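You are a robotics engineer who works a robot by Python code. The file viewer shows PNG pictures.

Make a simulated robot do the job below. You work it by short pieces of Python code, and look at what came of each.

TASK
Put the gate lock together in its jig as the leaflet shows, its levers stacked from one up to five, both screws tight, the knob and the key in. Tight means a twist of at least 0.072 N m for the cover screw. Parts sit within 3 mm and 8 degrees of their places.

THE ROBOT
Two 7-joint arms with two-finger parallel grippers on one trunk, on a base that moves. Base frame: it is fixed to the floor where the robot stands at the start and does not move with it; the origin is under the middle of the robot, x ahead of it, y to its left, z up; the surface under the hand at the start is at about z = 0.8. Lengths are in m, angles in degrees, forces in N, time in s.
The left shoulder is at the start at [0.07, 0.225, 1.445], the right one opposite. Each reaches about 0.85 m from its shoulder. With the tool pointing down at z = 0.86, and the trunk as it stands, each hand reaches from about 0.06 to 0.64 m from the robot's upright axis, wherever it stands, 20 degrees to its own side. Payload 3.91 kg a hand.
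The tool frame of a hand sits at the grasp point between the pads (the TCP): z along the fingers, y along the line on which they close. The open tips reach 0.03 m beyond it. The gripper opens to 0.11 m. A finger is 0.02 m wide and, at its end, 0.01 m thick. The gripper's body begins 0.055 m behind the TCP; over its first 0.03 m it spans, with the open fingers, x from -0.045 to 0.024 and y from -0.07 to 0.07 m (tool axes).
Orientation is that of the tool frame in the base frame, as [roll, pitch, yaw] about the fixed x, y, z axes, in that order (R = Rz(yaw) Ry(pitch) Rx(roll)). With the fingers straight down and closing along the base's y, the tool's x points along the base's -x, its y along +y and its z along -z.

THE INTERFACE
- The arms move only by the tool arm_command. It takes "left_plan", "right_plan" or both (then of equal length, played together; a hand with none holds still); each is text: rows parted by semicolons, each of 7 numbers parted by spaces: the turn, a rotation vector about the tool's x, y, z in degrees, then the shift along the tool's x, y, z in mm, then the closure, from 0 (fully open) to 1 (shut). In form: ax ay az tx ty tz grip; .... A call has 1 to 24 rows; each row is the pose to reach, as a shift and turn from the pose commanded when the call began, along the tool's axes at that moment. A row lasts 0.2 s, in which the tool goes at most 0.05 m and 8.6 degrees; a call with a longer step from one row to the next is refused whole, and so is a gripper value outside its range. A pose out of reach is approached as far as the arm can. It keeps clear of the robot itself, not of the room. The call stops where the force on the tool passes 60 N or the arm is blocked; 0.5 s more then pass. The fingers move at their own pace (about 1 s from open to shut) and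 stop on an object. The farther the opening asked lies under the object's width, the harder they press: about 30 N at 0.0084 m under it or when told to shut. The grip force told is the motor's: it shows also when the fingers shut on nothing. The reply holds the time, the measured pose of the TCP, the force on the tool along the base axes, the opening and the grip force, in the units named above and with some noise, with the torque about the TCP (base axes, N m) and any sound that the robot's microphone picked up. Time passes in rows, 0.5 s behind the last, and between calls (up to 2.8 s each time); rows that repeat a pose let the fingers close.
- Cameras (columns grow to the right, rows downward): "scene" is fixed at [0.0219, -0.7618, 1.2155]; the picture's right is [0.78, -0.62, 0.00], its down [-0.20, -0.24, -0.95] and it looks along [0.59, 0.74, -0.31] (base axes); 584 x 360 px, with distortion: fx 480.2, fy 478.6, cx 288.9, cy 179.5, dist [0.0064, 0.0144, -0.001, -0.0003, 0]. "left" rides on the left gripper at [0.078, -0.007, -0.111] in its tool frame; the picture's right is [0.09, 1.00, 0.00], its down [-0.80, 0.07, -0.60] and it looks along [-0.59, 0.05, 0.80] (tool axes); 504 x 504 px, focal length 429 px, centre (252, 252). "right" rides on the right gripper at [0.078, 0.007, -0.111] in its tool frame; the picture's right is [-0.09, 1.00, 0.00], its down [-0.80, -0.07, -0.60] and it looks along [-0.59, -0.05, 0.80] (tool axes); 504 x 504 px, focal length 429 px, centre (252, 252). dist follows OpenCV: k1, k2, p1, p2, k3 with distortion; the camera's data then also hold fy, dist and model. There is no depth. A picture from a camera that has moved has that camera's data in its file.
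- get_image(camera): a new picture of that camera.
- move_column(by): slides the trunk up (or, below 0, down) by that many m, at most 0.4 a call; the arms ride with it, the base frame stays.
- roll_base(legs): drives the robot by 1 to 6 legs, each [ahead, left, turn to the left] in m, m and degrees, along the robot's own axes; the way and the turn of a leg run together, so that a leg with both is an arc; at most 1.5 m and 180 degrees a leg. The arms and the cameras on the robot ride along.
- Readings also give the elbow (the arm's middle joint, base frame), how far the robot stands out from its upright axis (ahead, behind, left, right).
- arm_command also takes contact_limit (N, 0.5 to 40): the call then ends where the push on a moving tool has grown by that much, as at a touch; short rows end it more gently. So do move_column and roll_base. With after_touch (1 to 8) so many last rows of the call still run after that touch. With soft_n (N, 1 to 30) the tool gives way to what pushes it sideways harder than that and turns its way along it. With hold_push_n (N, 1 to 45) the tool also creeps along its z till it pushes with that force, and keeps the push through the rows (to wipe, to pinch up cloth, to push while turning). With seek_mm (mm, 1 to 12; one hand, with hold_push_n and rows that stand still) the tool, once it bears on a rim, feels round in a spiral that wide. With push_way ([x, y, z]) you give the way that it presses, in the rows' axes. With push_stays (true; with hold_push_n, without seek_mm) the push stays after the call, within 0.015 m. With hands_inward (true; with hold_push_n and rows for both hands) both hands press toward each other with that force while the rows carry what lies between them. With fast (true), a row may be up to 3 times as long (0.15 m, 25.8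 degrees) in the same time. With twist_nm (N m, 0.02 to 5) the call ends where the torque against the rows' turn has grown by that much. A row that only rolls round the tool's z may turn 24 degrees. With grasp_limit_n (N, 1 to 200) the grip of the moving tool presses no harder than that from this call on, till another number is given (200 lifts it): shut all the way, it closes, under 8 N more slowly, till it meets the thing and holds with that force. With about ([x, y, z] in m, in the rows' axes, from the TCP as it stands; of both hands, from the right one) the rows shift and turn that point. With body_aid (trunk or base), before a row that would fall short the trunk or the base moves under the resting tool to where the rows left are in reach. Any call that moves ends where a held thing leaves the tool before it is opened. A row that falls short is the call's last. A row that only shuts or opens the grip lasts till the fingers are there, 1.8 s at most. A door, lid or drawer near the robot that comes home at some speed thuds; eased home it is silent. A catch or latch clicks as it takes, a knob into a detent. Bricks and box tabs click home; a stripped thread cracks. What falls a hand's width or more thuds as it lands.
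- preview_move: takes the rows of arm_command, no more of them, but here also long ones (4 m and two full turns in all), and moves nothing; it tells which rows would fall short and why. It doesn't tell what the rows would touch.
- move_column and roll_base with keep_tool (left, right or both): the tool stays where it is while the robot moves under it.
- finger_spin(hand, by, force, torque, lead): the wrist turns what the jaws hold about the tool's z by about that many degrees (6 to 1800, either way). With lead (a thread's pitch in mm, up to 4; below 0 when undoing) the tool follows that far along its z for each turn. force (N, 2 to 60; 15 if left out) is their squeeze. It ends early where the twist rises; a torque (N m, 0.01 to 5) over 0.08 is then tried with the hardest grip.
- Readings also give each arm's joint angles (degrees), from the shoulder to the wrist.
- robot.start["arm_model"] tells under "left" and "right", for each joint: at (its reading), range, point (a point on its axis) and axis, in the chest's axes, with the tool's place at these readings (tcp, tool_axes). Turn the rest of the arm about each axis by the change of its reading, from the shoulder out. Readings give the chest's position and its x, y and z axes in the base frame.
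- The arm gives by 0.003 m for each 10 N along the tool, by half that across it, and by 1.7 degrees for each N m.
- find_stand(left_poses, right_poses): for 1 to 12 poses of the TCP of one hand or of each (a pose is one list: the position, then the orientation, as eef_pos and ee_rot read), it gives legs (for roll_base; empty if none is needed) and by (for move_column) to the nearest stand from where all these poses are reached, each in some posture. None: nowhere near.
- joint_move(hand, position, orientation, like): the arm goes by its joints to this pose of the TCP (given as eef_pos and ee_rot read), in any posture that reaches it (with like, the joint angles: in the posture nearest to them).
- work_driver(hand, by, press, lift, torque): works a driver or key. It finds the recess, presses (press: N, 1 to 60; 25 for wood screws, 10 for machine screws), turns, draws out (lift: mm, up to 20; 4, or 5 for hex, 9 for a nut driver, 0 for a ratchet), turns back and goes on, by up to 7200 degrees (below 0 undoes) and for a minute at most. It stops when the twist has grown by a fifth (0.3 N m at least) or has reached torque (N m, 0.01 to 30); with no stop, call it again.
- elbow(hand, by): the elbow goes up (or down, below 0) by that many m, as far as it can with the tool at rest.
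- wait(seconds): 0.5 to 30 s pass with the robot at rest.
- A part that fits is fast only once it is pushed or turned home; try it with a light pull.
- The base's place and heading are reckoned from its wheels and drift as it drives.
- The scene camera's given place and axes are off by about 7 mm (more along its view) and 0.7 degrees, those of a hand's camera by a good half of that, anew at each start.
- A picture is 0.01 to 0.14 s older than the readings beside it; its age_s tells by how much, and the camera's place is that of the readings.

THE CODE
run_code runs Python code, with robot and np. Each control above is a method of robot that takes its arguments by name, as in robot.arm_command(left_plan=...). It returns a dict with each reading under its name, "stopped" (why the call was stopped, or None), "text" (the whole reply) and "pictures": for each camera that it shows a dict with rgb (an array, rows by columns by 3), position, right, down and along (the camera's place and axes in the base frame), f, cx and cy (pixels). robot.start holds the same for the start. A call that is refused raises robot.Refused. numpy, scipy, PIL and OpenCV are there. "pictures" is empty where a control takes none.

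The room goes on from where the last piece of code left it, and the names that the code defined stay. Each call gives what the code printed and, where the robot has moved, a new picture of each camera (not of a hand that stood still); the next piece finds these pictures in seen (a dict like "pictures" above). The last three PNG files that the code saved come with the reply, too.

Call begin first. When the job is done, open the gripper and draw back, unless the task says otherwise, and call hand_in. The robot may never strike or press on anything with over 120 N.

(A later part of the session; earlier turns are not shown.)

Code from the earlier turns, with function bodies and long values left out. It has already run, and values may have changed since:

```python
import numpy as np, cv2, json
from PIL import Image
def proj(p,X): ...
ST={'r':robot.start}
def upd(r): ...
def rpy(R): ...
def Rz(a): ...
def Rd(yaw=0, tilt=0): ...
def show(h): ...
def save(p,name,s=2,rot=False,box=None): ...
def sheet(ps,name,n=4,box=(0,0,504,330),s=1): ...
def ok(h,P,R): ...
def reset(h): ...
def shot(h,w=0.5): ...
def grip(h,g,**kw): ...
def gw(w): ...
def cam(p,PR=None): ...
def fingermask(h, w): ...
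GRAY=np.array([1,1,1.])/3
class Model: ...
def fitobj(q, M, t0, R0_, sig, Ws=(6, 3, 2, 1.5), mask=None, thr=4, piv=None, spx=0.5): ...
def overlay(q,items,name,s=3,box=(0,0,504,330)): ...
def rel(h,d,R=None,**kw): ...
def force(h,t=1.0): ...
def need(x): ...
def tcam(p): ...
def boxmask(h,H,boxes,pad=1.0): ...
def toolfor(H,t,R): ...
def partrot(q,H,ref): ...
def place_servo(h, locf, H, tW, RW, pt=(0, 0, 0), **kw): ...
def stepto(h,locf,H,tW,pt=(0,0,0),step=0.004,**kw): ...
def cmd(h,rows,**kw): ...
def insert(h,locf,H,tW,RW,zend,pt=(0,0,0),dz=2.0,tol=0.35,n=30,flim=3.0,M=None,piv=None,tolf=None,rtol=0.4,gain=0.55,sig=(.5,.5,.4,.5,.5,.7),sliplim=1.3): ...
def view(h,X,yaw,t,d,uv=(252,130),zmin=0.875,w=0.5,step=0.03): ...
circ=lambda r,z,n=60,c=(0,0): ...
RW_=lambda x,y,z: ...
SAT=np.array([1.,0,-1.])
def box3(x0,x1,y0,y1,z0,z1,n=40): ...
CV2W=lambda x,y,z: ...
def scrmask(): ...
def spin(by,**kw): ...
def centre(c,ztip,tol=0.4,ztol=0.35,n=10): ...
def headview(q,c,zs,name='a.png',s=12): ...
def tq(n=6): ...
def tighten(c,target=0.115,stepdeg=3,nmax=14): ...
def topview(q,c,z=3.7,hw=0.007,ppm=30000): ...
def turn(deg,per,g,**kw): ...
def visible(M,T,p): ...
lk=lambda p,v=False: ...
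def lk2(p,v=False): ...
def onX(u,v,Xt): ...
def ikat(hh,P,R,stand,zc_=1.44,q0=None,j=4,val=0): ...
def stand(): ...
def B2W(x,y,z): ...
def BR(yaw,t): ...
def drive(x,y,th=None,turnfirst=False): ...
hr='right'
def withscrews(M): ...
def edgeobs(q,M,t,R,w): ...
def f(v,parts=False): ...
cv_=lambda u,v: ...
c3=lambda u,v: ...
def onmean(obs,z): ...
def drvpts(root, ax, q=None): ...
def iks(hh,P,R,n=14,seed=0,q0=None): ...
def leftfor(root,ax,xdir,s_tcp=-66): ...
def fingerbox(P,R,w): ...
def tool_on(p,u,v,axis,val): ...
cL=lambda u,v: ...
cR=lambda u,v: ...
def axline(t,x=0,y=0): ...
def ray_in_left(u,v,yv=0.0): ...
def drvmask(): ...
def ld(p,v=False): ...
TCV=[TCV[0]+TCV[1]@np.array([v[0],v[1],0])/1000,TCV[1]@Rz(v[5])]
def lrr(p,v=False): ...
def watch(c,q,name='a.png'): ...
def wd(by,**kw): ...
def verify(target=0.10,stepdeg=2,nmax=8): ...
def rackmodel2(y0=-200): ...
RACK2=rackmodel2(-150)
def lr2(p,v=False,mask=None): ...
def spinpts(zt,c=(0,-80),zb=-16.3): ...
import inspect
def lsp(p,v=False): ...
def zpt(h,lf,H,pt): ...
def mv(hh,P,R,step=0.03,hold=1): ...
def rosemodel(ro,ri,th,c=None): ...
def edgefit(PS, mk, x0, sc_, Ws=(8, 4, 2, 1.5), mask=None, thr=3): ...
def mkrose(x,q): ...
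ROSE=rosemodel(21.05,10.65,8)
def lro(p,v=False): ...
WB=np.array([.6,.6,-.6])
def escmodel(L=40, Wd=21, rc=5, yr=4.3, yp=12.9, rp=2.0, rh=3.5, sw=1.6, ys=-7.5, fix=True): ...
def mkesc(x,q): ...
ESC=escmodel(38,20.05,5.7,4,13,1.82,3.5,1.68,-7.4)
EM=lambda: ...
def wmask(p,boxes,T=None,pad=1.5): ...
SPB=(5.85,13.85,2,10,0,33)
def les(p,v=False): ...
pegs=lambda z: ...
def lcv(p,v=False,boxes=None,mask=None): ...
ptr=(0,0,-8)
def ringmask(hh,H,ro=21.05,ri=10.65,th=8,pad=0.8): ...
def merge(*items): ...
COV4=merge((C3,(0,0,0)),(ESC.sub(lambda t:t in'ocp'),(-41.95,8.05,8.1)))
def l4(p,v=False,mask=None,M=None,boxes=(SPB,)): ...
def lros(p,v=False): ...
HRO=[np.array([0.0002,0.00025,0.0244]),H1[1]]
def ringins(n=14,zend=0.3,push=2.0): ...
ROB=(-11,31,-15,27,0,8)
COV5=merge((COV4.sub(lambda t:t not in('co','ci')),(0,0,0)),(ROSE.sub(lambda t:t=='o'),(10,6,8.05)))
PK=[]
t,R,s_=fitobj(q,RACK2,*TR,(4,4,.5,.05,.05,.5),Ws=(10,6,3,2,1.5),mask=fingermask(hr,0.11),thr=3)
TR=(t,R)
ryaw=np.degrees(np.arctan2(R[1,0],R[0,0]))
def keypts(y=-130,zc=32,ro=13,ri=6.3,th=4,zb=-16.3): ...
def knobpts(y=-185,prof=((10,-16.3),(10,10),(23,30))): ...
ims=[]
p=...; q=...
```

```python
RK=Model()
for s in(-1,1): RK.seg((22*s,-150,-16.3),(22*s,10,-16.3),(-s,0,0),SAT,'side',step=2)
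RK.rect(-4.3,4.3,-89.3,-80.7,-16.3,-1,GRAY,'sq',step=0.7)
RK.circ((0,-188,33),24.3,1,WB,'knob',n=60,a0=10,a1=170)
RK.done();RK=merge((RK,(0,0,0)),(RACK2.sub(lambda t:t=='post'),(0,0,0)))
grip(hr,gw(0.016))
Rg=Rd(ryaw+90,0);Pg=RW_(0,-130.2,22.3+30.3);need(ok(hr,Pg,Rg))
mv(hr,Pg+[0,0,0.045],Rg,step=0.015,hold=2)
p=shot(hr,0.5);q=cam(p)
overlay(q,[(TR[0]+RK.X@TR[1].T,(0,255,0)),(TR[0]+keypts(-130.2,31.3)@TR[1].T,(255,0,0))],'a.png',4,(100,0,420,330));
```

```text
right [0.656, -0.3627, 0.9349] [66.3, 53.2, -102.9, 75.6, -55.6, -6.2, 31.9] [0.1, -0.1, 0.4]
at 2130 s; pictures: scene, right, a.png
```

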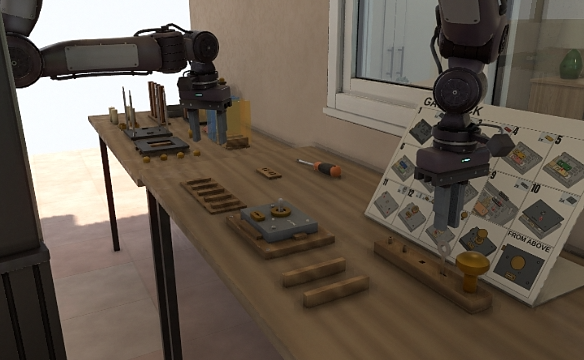

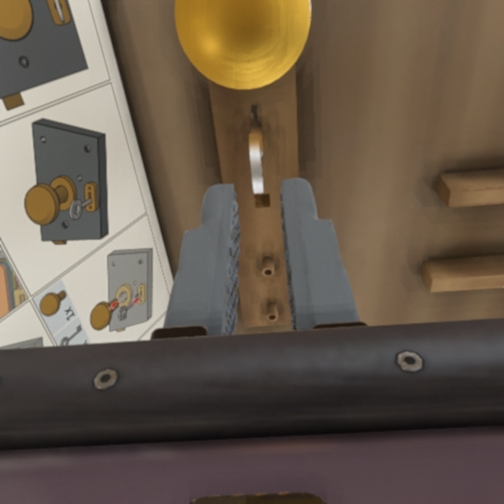

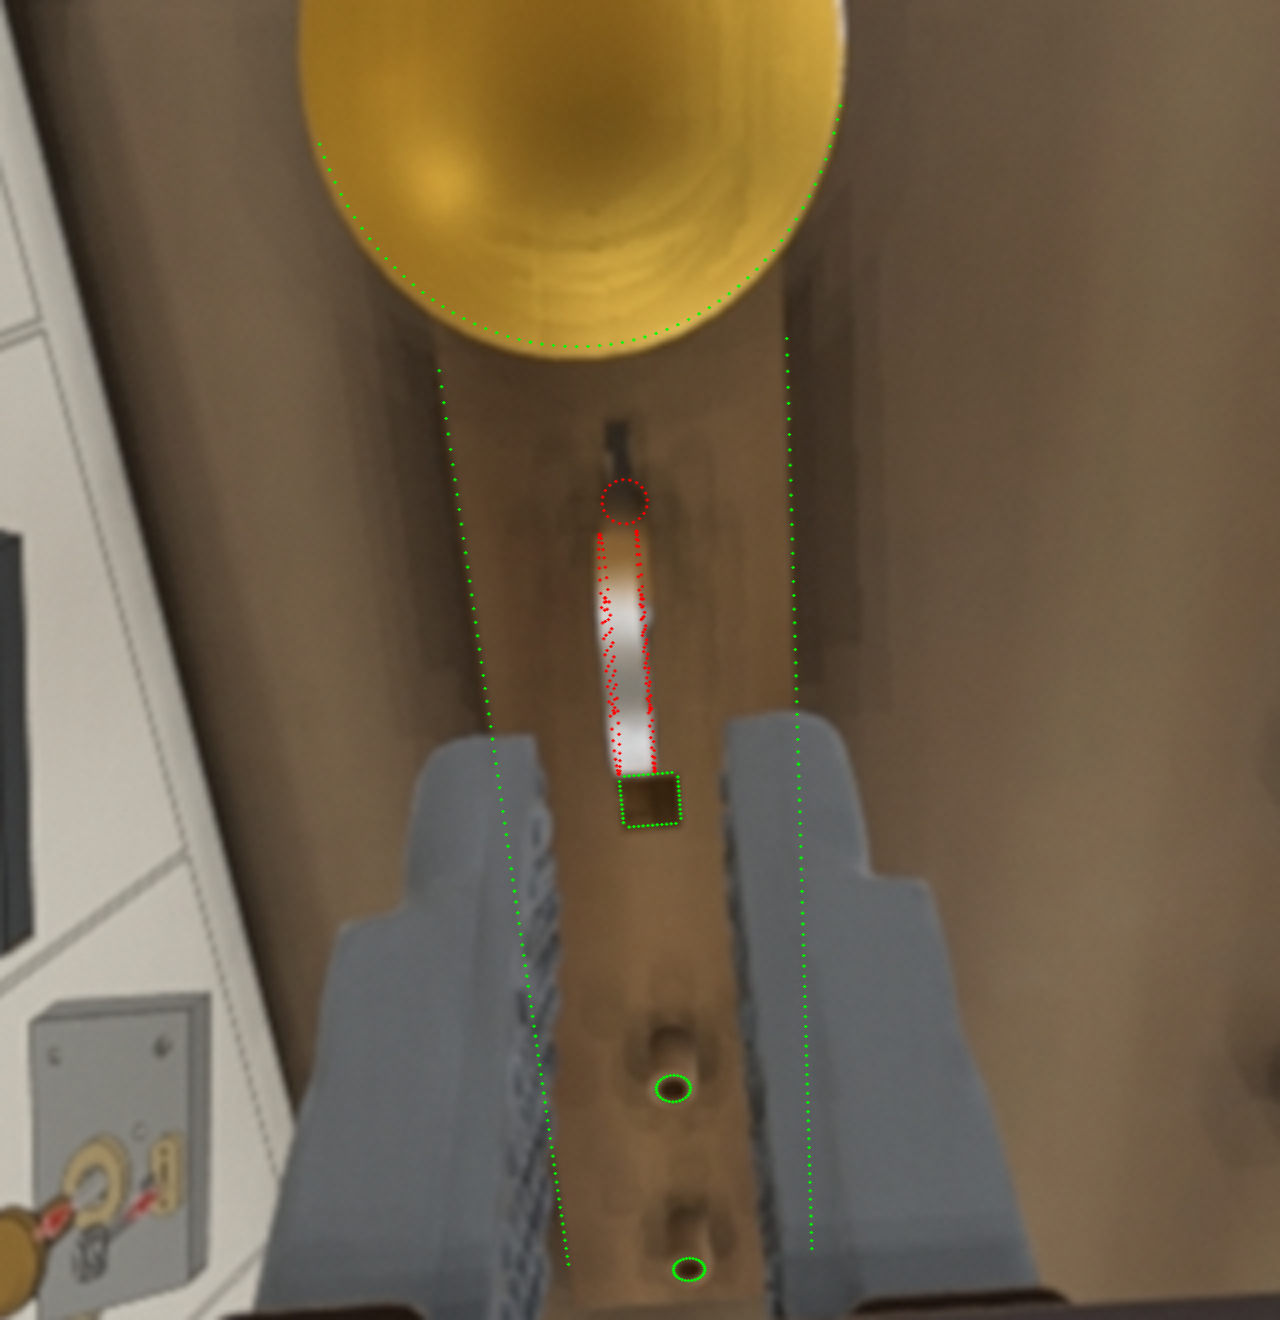

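```python
RKs=RK.sub(lambda t:t!='knob')
def lrk(p,v=False):
    q=cam(p);mk=fingermask(hr,ST['all']['right_grip_width']+0.001)|wmask(p,[(-2,2,-143,-117,18,44)],T=TR,pad=1.0)
    t,R,s_=fitobj(q,RKs,*TR,(1.5,1.0,.6,.08,.08,.2),Ws=(4,2,1.5),mask=mk,thr=2.5)
    A=TR[1]@R.T;b=TR[0]-A@t;q2=cam(p,(A@q['P']+b,A@q['R']));q2['st']=s_
    if v or s_['inl']<30: print('loc',s_['n'],s_['inl'],s_['rms'],np.round(s_['v'],2),np.round(s_['sd'],2))
    return q2
Pg=RW_(0.2,-130.2,22.3+30.3)
q=lrk(p,True);r=rel(hr,(Pg+[0,0,0.026]-q['P'])*1000,step=0.008,hold=2);need(not r['stopped'])
q=lrk(shot(hr,0),True);e=(Pg+[0,0,0.001]-q['P'])*1000;print(e);need(np.hypot(*e[:2])<2.5)
r=rel(hr,e,step=0.005,hold=2,contact_limit=3);need(not r['stopped'])
p=shot(hr,0.5);q=lrk(p,True);print(Rz(-ryaw)@(Pg-q['P'])*1000,Rz(-ryaw)@(Pg-cam(p)['P'])*1000)
overlay(q,[(TR[0]+RKs.X@TR[1].T,(0,255,0)),(TR[0]+keypts(-130.2,31.3)@TR[1].T,(255,0,0))],'a.png',5,(150,80,370,330));
```

```text
loc 110 88 0.24 [ 0.03  0.59  0.42 -0.01 -0.    0.07] [0.2  0.35 0.4  0.08 0.08 0.09]
loc 73 67 0.21 [-0.72  0.21  0.44 -0.01 -0.    0.04] [0.25 0.36 0.42 0.08 0.08 0.12]
[  0.3952   0.0624 -25.449 ]
loc 63 51 0.34 [-0.96  0.41  0.38 -0.01 -0.    0.11] [0.26 0.39 0.41 0.08 0.08 0.12]
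[ 0.5542  0.4618 -1.0608] [ 1.262   0.0472 -1.4539]
at 2134 s; pictures: scene, right, a.png
```

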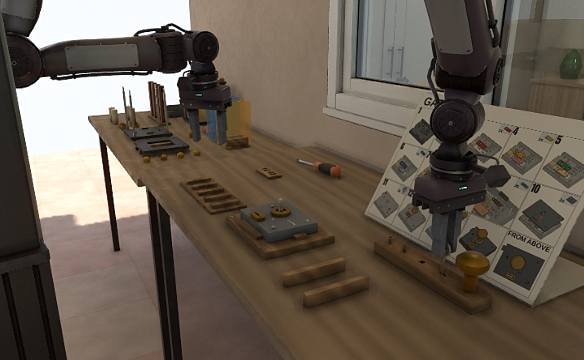

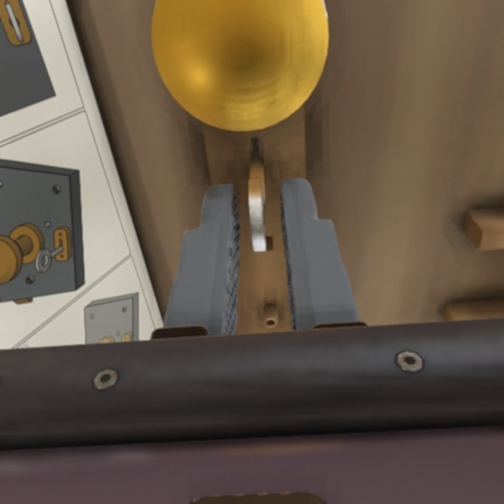

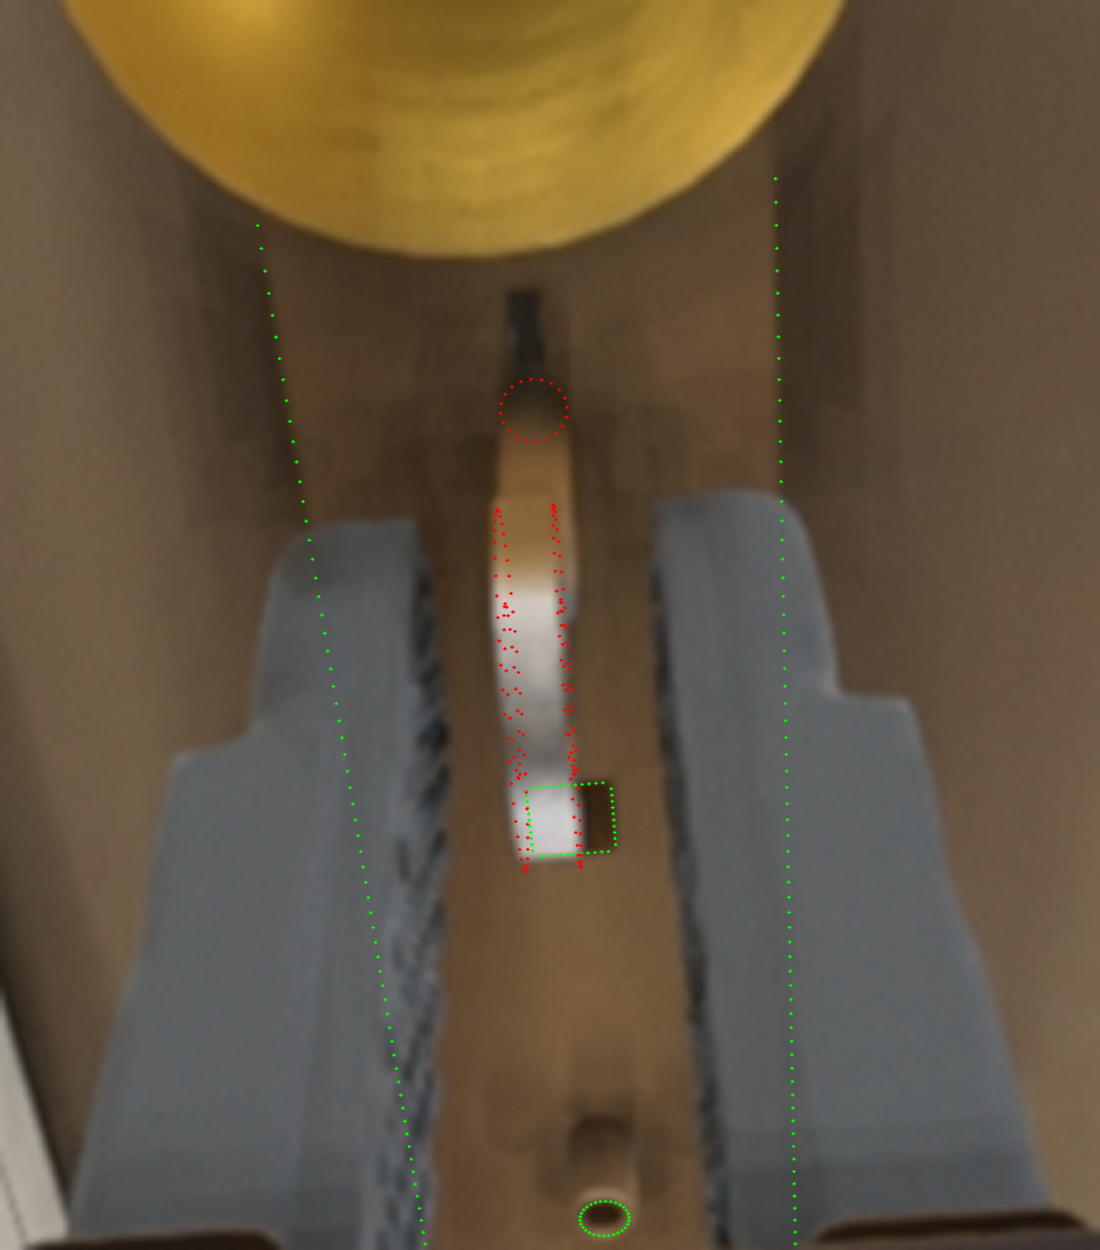

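```python
rel(hr,Rz(ryaw)@np.array([0.6,0.2,0]),hold=2)
grip(hr,gw(0.009));grip(hr,1.0,grasp_limit_n=25);print(force(hr,0.6));show(hr)
p=shot(hr,0);q=lrk(p,True);PS=[p]
tk=RW_(0.1,-130.1,31.3);HK=[q['R'].T@(tk-q['P']),q['R'].T@TR[1]];print(HK[0]*1000,rpy(np.diag([1,-1,-1.])@HK[1]))
for i in range(4):
    r=rel(hr,(0,0,6.5),step=0.003,hold=2,contact_limit=6);show(hr);need(not r['stopped']);PS.append(shot(hr,0))
sheet(PS,'a.png',n=5,box=(210,100,310,280),s=4)
```

```text
[0.5 0.8 0.4]
right pos [0.6566, -0.3638, 0.8904] rot [179.8, -0.1, -99.9] F [0.5, 0.8, 0.4] T [0.0, 0.02, -0.02] w 0.0037 gf 29.9 t 2136.6
loc 36 35 0.18 [ 0.1   0.    0.32 -0.01 -0.    0.03] [0.4  1.   0.43 0.08 0.08 0.17]
[-0.3827  0.2385 21.9433] [ 0.0613 -0.1812 89.9867]
right pos [0.6562, -0.3641, 0.8973] rot [179.7, -0.1, -99.9] F [0.1, 0.0, -0.7] T [0.01, 0.09, 0.02] w 0.0037 gf 29.9 t 2137.8
right pos [0.6581, -0.365, 0.902] rot [179.6, -0.1, -99.8] F [-1.2, 1.2, -0.5] T [0.03, 0.12, -0.01] w 0.0037 gf 30.1 t 2139.0
right pos [0.6587, -0.3641, 0.9092] rot [180.0, -0.1, -99.8] F [-0.1, -0.4, -0.3] T [-0.01, 0.02, 0.0] w 0.0037 gf 30.3 t 2140.2
right pos [0.6576, -0.3643, 0.9159] rot [179.9, -0.1, -99.8] F [-0.8, 0.3, -0.6] T [-0.02, 0.01, 0.01] w 0.0037 gf 29.8 t 2141.4
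at 2141 s; pictures: scene, right, a.png
```

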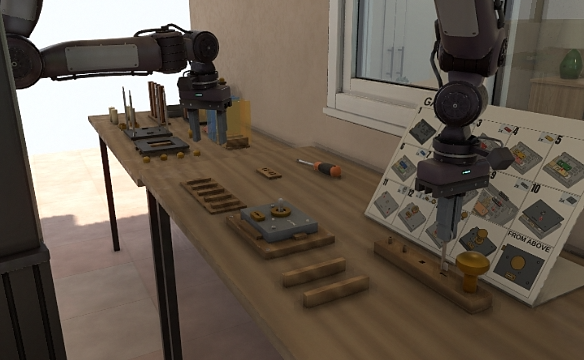

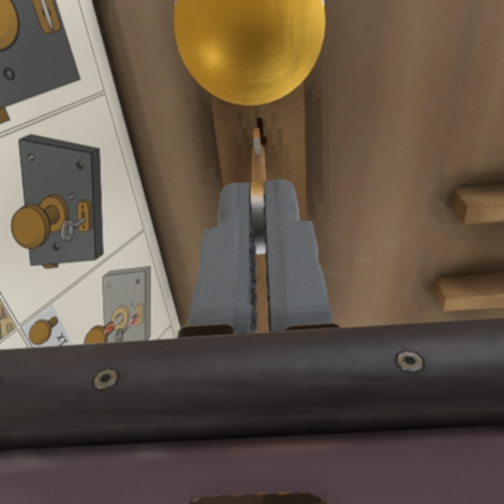

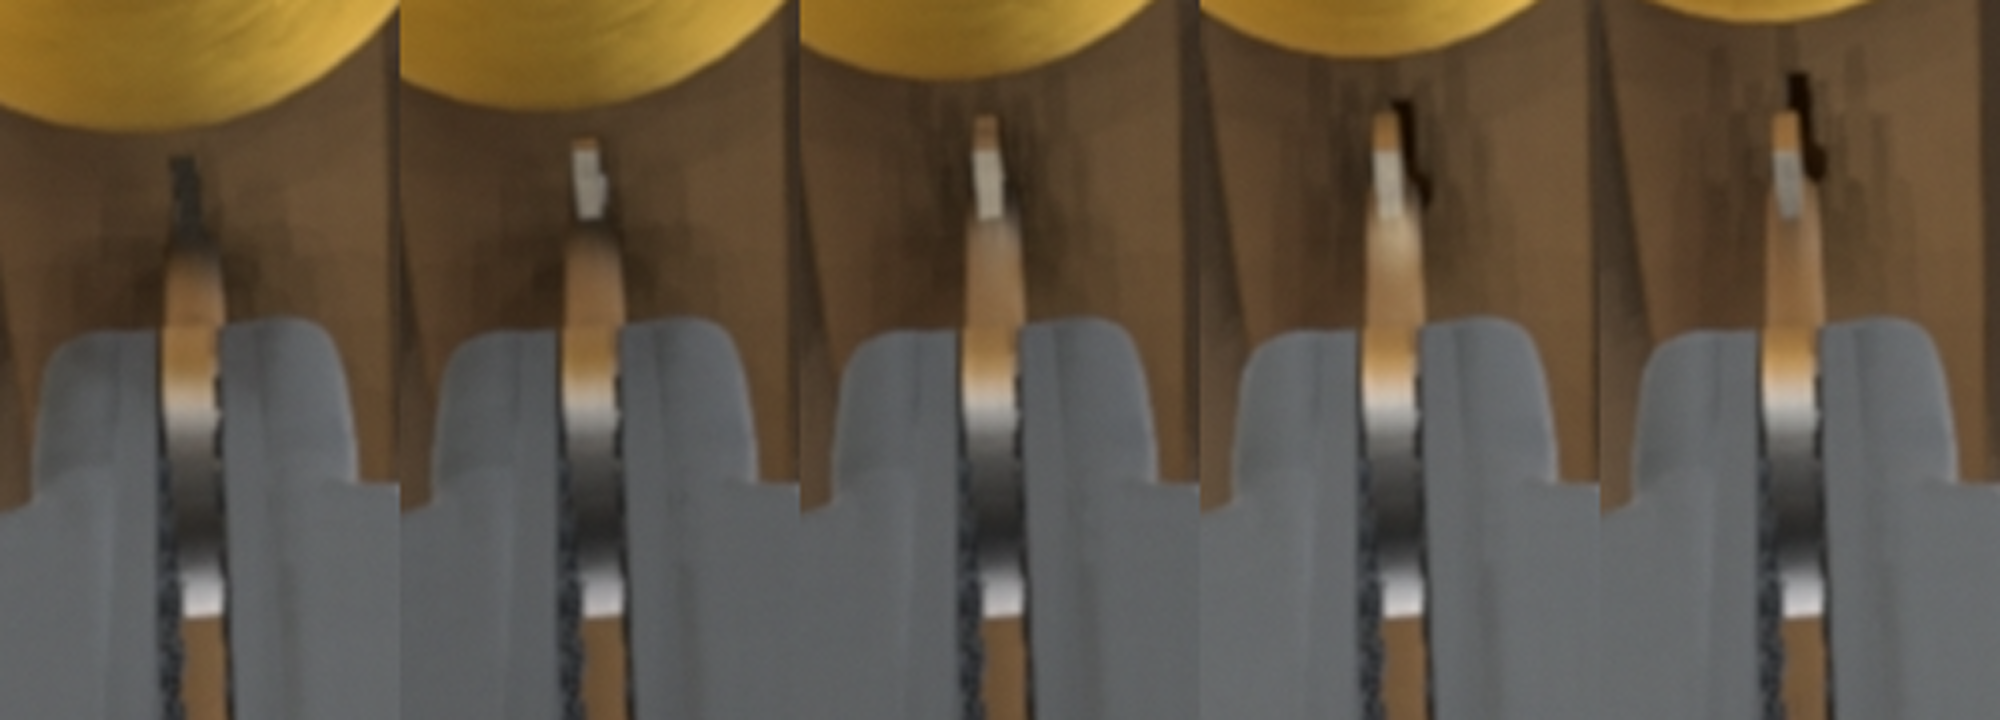

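```python
rel(hr,(0,0,65),step=0.015,hold=0)
HK[0][1]=0.0
P,R=toolfor(HK,CV2W(-42,12,66+42),TCV[1]);print(P,rpy(R));need(ok(hr,P-[0,0,0.06],R))
mv(hr,np.array([0.58,-0.18,0.985]),R,step=0.03);mv(hr,P,R,step=0.025,hold=2)
p=shot(hr,0.5);save(p,'a.png',10,box=(215,90,305,200))
for nm,v,x in (('bit top outer',137.5,11),('bit top inner',154.5,2.7),('bit bottom outer',127.5,11)): print(nm,tool_on(p,256.7,v,0,x+HK[0][0]*1000))
```

```text
[ 0.535  -0.0044  0.9678] [ 179.8188   -0.0612 -100.3369]
right [0.5802, -0.1811, 0.9866] [68.5, 44.9, -101.0, 103.6, -67.6, -20.8, 66.3] [-0.8, -0.1, -0.6]
right [0.5333, -0.0059, 0.9686] [63.5, 14.4, -101.3, 93.2, -73.2, -26.6, 87.7] [-0.8, 0.7, -1.1]
bit top outer [10.6173  0.7336 69.9804]
bit top inner [ 2.3173  0.0481 71.0889]
bit bottom outer [10.6173  0.8459 82.0306]
at 2148 s; pictures: scene, right, a.png
```

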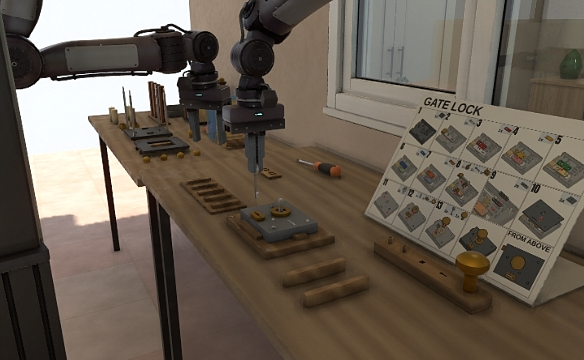

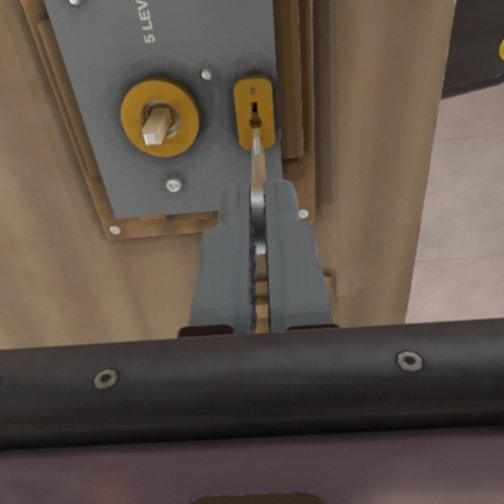

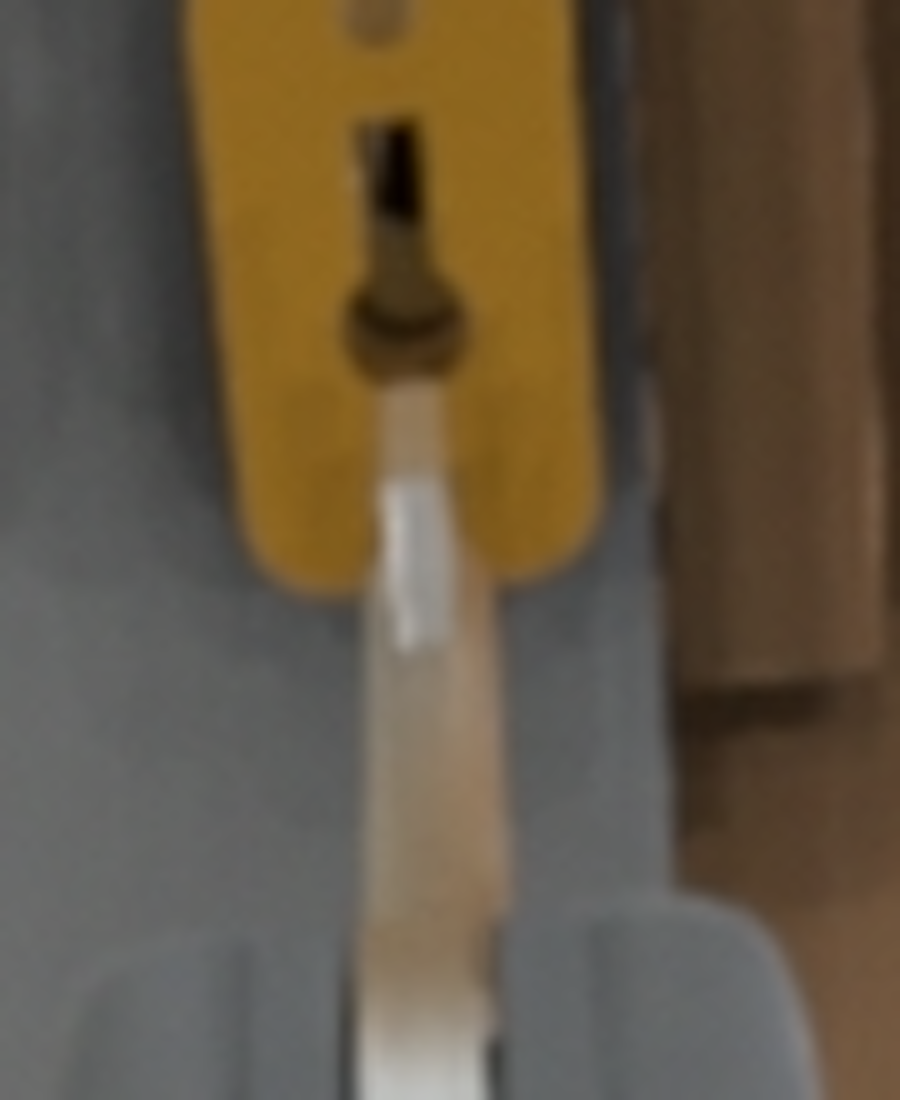

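```python
def keyw(): 
    a=box3(-1.35,1.35,-10.8,-2.7,-61,-49,14)
    L=np.linspace(-49,-13,25);b=np.array([[s*3,0,z] for s in(-1,1) for z in L])/1000
    return np.concatenate([a,b,circ(3,-65.5,16)])
ptk=(0,0,-65.5)
KB=[(-3,3,-3,3,-66,-12),(-1.4,1.4,-11,0,-62,-49)]
def lky(p,v=False): return l4(p,v,M=COV5,mask=boxmask(hr,HK,KB,0.6))
q=lky(p,True);print(zpt(hr,lky,HK,ptk),partrot(q,HK,TCV[1]))
im1=overlay(tcam(p),[(HK[0]+keyw()@HK[1].T,(255,0,0))],None,14,(230,110,285,190));im2=overlay(q,[(CV2W(-41.95,8.05,8.1)+ESC.X@TCV[1].T,(0,255,0))],None,14,(225,70,290,150))
Image.fromarray(np.hstack([im1,im2])).save('a.png')
g=p['rgb'].astype(float)
for v in (130,133,136,141,145,150,160,168,176):
    row=g[v-1:v+2,244:272].mean(0);print(v,np.round(row[:,2]).astype(int).tolist())
```

```text
loc 399 394 0.16 [-1.33 -1.68  1.18 -0.01 -0.01  0.11] [0.05 0.07 0.18 0.07 0.07 0.07]
[-42.1936  11.5662  42.1364] [-0.0851 -0.0868 -0.0733]
130 [27, 28, 28, 28, 28, 31, 33, 38, 52, 71, 84, 88, 87, 85, 75, 55, 38, 32, 27, 26, 27, 27, 27, 29, 29, 29, 29, 30]
133 [28, 30, 29, 29, 29, 31, 32, 38, 53, 74, 88, 91, 90, 88, 80, 60, 42, 32, 28, 26, 25, 27, 27, 30, 30, 29, 28, 29]
136 [28, 28, 27, 27, 27, 26, 30, 38, 55, 80, 96, 101, 100, 100, 92, 70, 46, 33, 28, 23, 22, 25, 28, 29, 28, 26, 28, 30]
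141 [29, 28, 26, 27, 27, 27, 31, 41, 68, 123, 164, 158, 143, 141, 134, 111, 73, 42, 31, 27, 26, 27, 28, 28, 28, 28, 30, 32]
145 [32, 28, 28, 27, 28, 29, 33, 42, 68, 121, 165, 160, 145, 143, 142, 130, 102, 73, 56, 42, 34, 32, 33, 36, 38, 41, 46, 53]
150 [73, 72, 69, 66, 63, 62, 63, 81, 102, 117, 140, 153, 145, 139, 138, 130, 107, 87, 81, 80, 70, 64, 71, 76, 77, 78, 77, 77]
160 [90, 89, 89, 88, 89, 88, 88, 97, 109, 110, 107, 107, 108, 107, 107, 108, 111, 107, 105, 103, 99, 89, 86, 88, 89, 90, 91, 91]
168 [94, 94, 94, 94, 93, 91, 91, 99, 109, 109, 102, 100, 100, 98, 97, 98, 97, 97, 95, 96, 97, 91, 88, 90, 93, 92, 92, 93]
176 [97, 98, 99, 98, 98, 97, 95, 103, 110, 107, 101, 98, 95, 92, 92, 90, 91, 90, 90, 94, 98, 100, 96, 96, 98, 99, 99, 99]
at 2148 s; pictures: a.png
```

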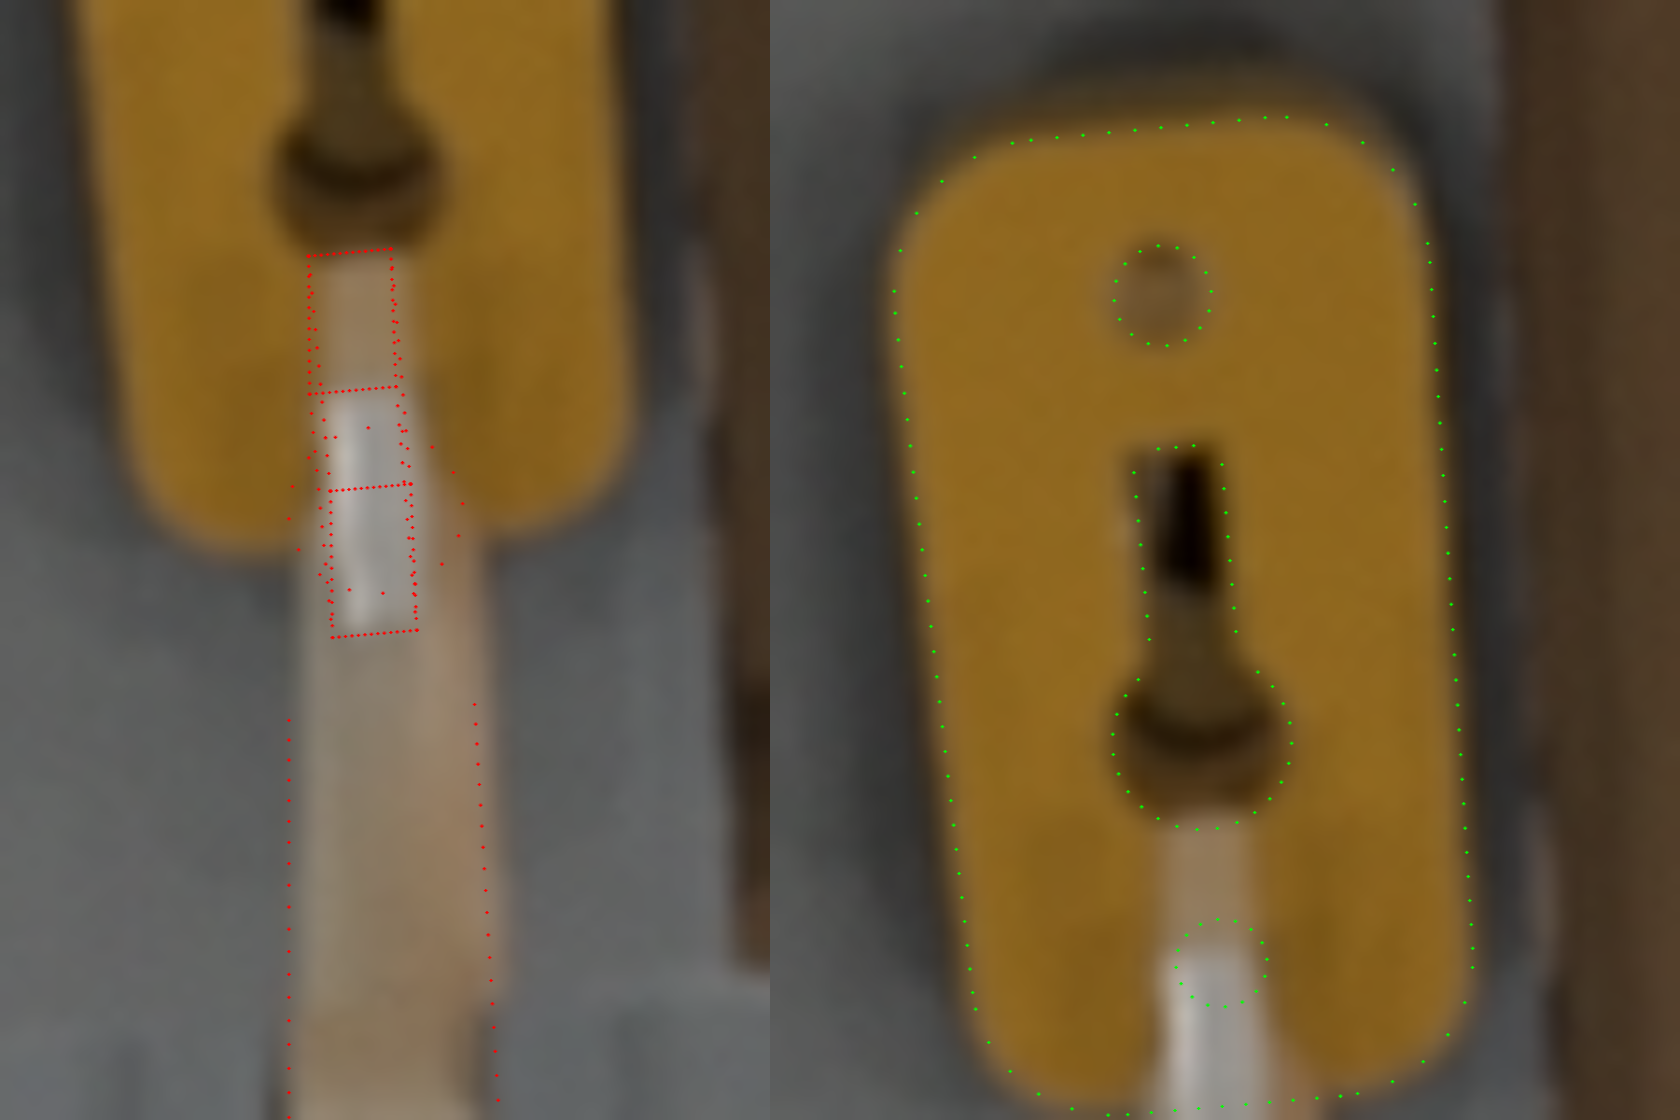

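```python
HK[0][1]=0.00035;KT=lambda z:CV2W(-41.95,12.0,z)
stepto(hr,lky,HK,KT(20),pt=ptk,step=0.008)
q,okk=place_servo(hr,lky,HK,KT(11),TCV[1],pt=ptk,tol=0.4,ztol=0.8,atol=0.4,gain=0.6,n=8)
def kpic():
    p=shot(hr,0);q=lky(p,True)
    im1=overlay(q,[],None,14,(225,95,290,175));im2=overlay(q,[(CV2W(-41.95,8.05,8.1)+ESC.X@TCV[1].T,(0,255,0)),(q['P']+(HK[0]+keyw()@HK[1].T)@q['R'].T,(255,0,0))],None,14,(225,95,290,175))
    Image.fromarray(np.hstack([im1,im2])).save('a.png');print(zpt(hr,lky,HK,ptk))
kpic();show(hr)
```

```text
servo [-1.05 -1.15 -7.97] [0.14 0.05 0.04] 382 0.15
  servo [-0.41  0.39 -2.9 ] [0.19 0.01 0.09] 379 0.15
  servo [-0.13  0.96 -1.91] [0.09 0.07 0.06] 377 0.16
  servo [ 1.15  0.22 -1.12] [0.14 0.   0.04] 373 0.13
  servo [-0.24 -0.92  0.91] [0.13 0.06 0.04] 381 0.15
  servo [-1.48  0.29 -0.25] [0.13 0.08 0.06] 379 0.15
  servo [-0.08 -0.41 -0.26] [0.15 0.06 0.06] 377 0.16
  servo [ 0.42 -0.51 -0.32] [0.14 0.07 0.05] 375 0.15
  servo [ 0.16  0.02 -0.39] [0.14 0.06 0.06] 372 0.16
loc 387 373 0.17 [-1.42 -1.56  0.12 -0.02  0.    0.16] [0.04 0.07 0.15 0.07 0.07 0.07]
[-42.1075  11.9504  11.4019]
right pos [0.5334, -0.0053, 0.9367] rot [179.9, -0.2, -100.2] F [-0.6, -0.1, 0.0] T [-0.03, 0.03, 0.03] w 0.0037 gf 30.5 t 2154.3
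at 2154 s; pictures: scene, right, a.png
```

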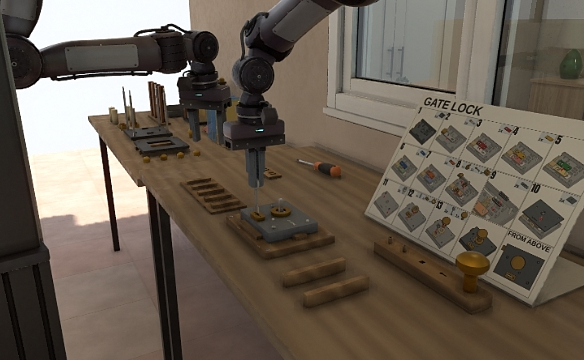

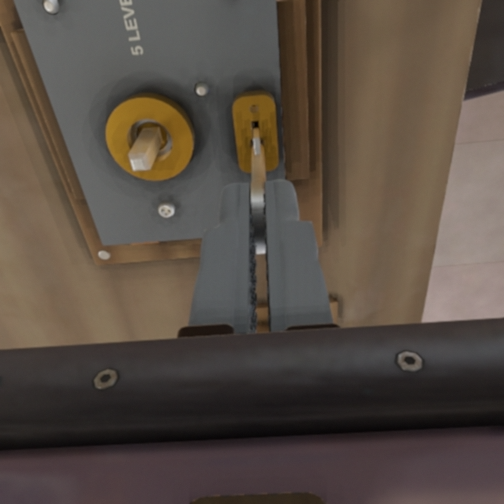

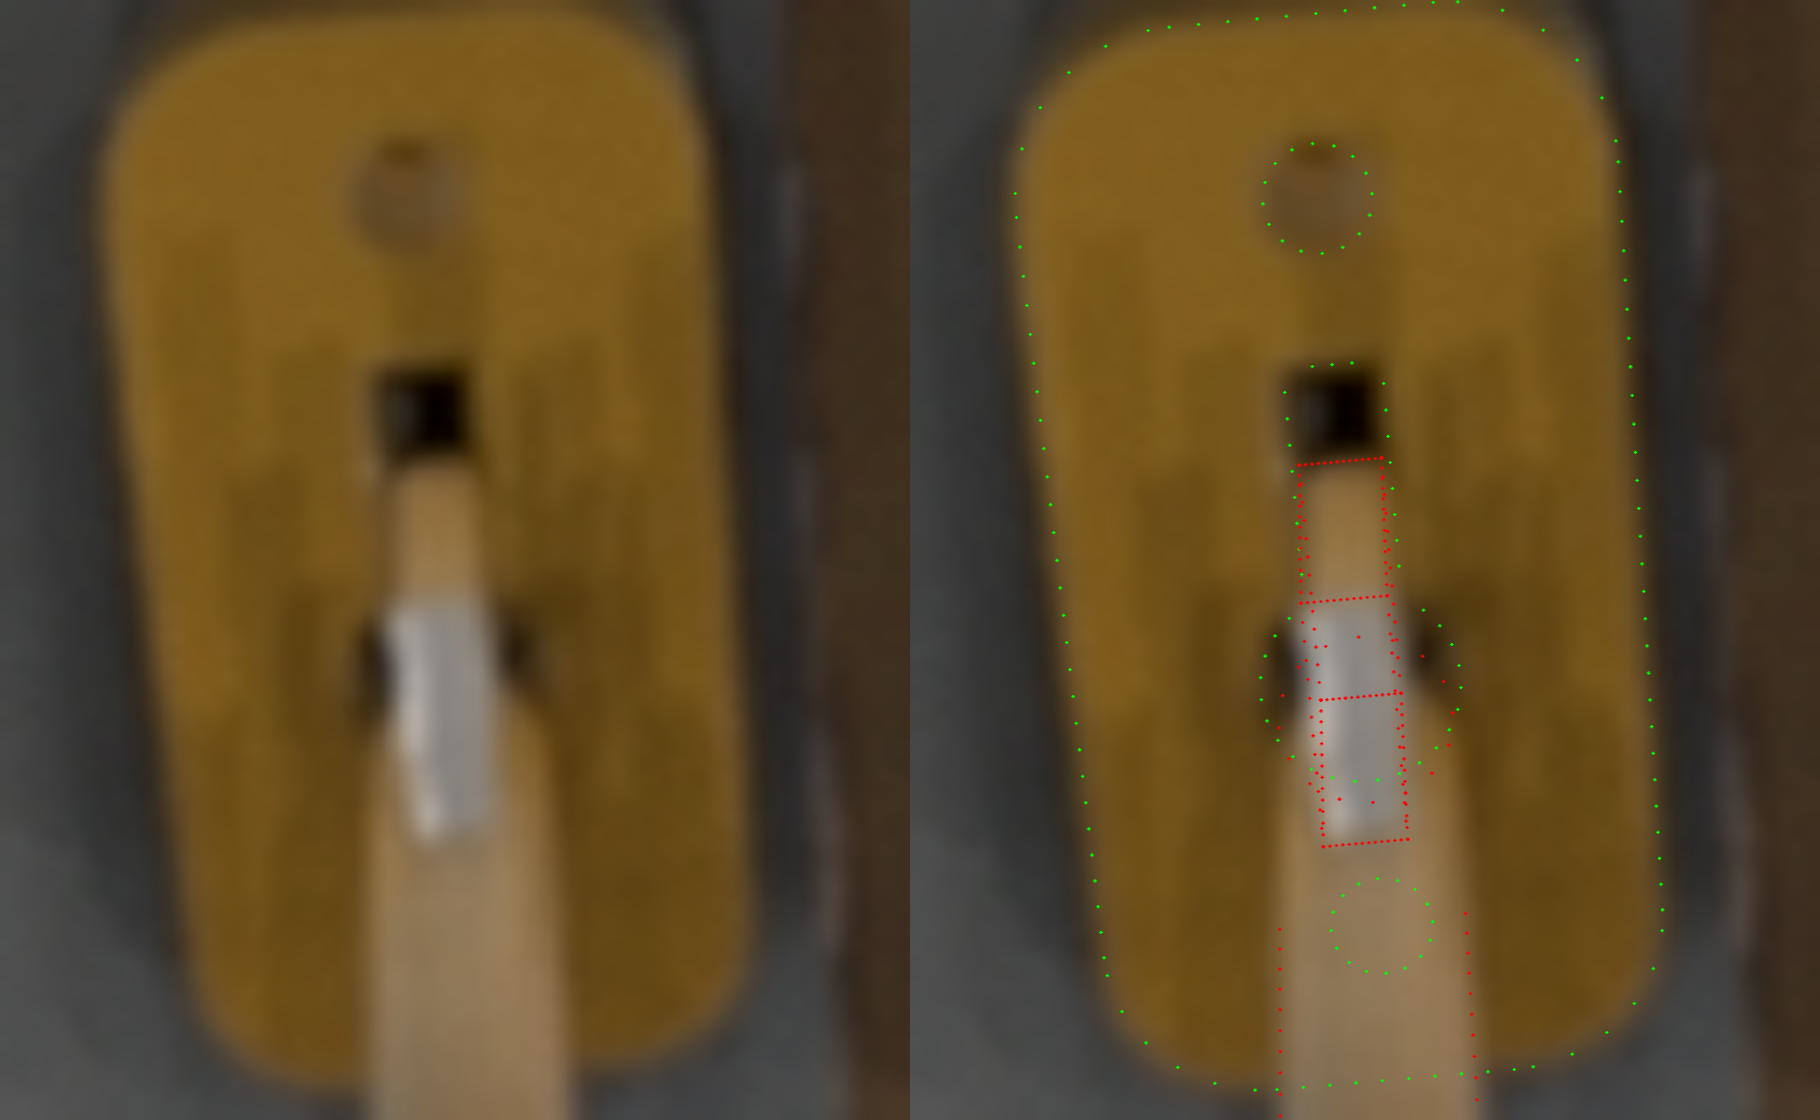

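```python
q,why=insert(hr,lky,HK,KT(0),TCV[1],0.8379-0.004,pt=ptk,dz=1.8,tol=0.5,n=22,flim=2.5);print(why);show(hr);kpic()
```

```text
z 0.8493 e [0.15 0.04] rv [0.14 0.07 0.06] F [ 0.3 -0.6 -0.2] slip [0. 0. 0.]
  z 0.8484 e [0.61 0.08] rv [0.11 0.06 0.04] F [-0.   0.  -0.5] slip [0. 0. 0.]
  z 0.8486 e [-0.29 -0.35] rv [0.09 0.03 0.04] F [-0.5 -0.  -0.2] slip [0. 0. 0.]
  z 0.8465 e [ 0.34 -0.03] rv [0.1  0.04 0.03] F [-0.1  0.1 -0.3] slip [0. 0. 0.]
  z 0.8443 e [-0.48 -0.04] rv [0.08 0.07 0.03] F [ 0.2 -0.3 -0.4] slip [0. 0. 0.]
  z 0.8435 e [0.08 0.03] rv [0.11 0.03 0.03] F [-0.2 -0.1 -0.3] slip [0. 0. 0.]
  z 0.8408 e [0.38 0.31] rv [0.09 0.04 0.05] F [ 0.1  0.4 -0.4] slip [0. 0. 0.]
  z 0.8399 e [-0.46  0.01] rv [0.15 0.03 0.06] F [ 0.4  0.  -0.2] slip [0. 0. 0.]
  z 0.8373 e [0.01 0.01] rv [0.3  0.06 0.06] F [-0.3 -1.4 -0.1] slip [0. 0. 0.]
  z 0.8365 e [-0.02  0.05] rv [0.39 0.03 0.04] F [-0.4 -1.8  0.2] slip [0. 0. 0.]
  z 0.8350 e [-0.28  0.09] rv [ 0.26 -0.06  0.05] F [-0.4 -0.9 -0.3] slip [0. 0. 0.]
  z 0.8335 e [0.44 0.06] rv [0.31 0.14 0.02] F [ 0.4 -1.7 -0.2] slip [0. 0. 0.]
end
right pos [0.5336, -0.0051, 0.9203] rot [179.9, -0.4, -100.3] F [1.4, -2.3, 1.0] T [-0.14, -0.05, 0.01] w 0.0037 gf 30.3 t 2167.3
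loc 360 341 0.15 [-1.73 -0.89 -0.62 -0.02  0.01  0.06] [0.04 0.07 0.14 0.07 0.07 0.07]
[-42.3892  11.9406  -4.3518]
at 2167 s; pictures: scene, right, a.png
```

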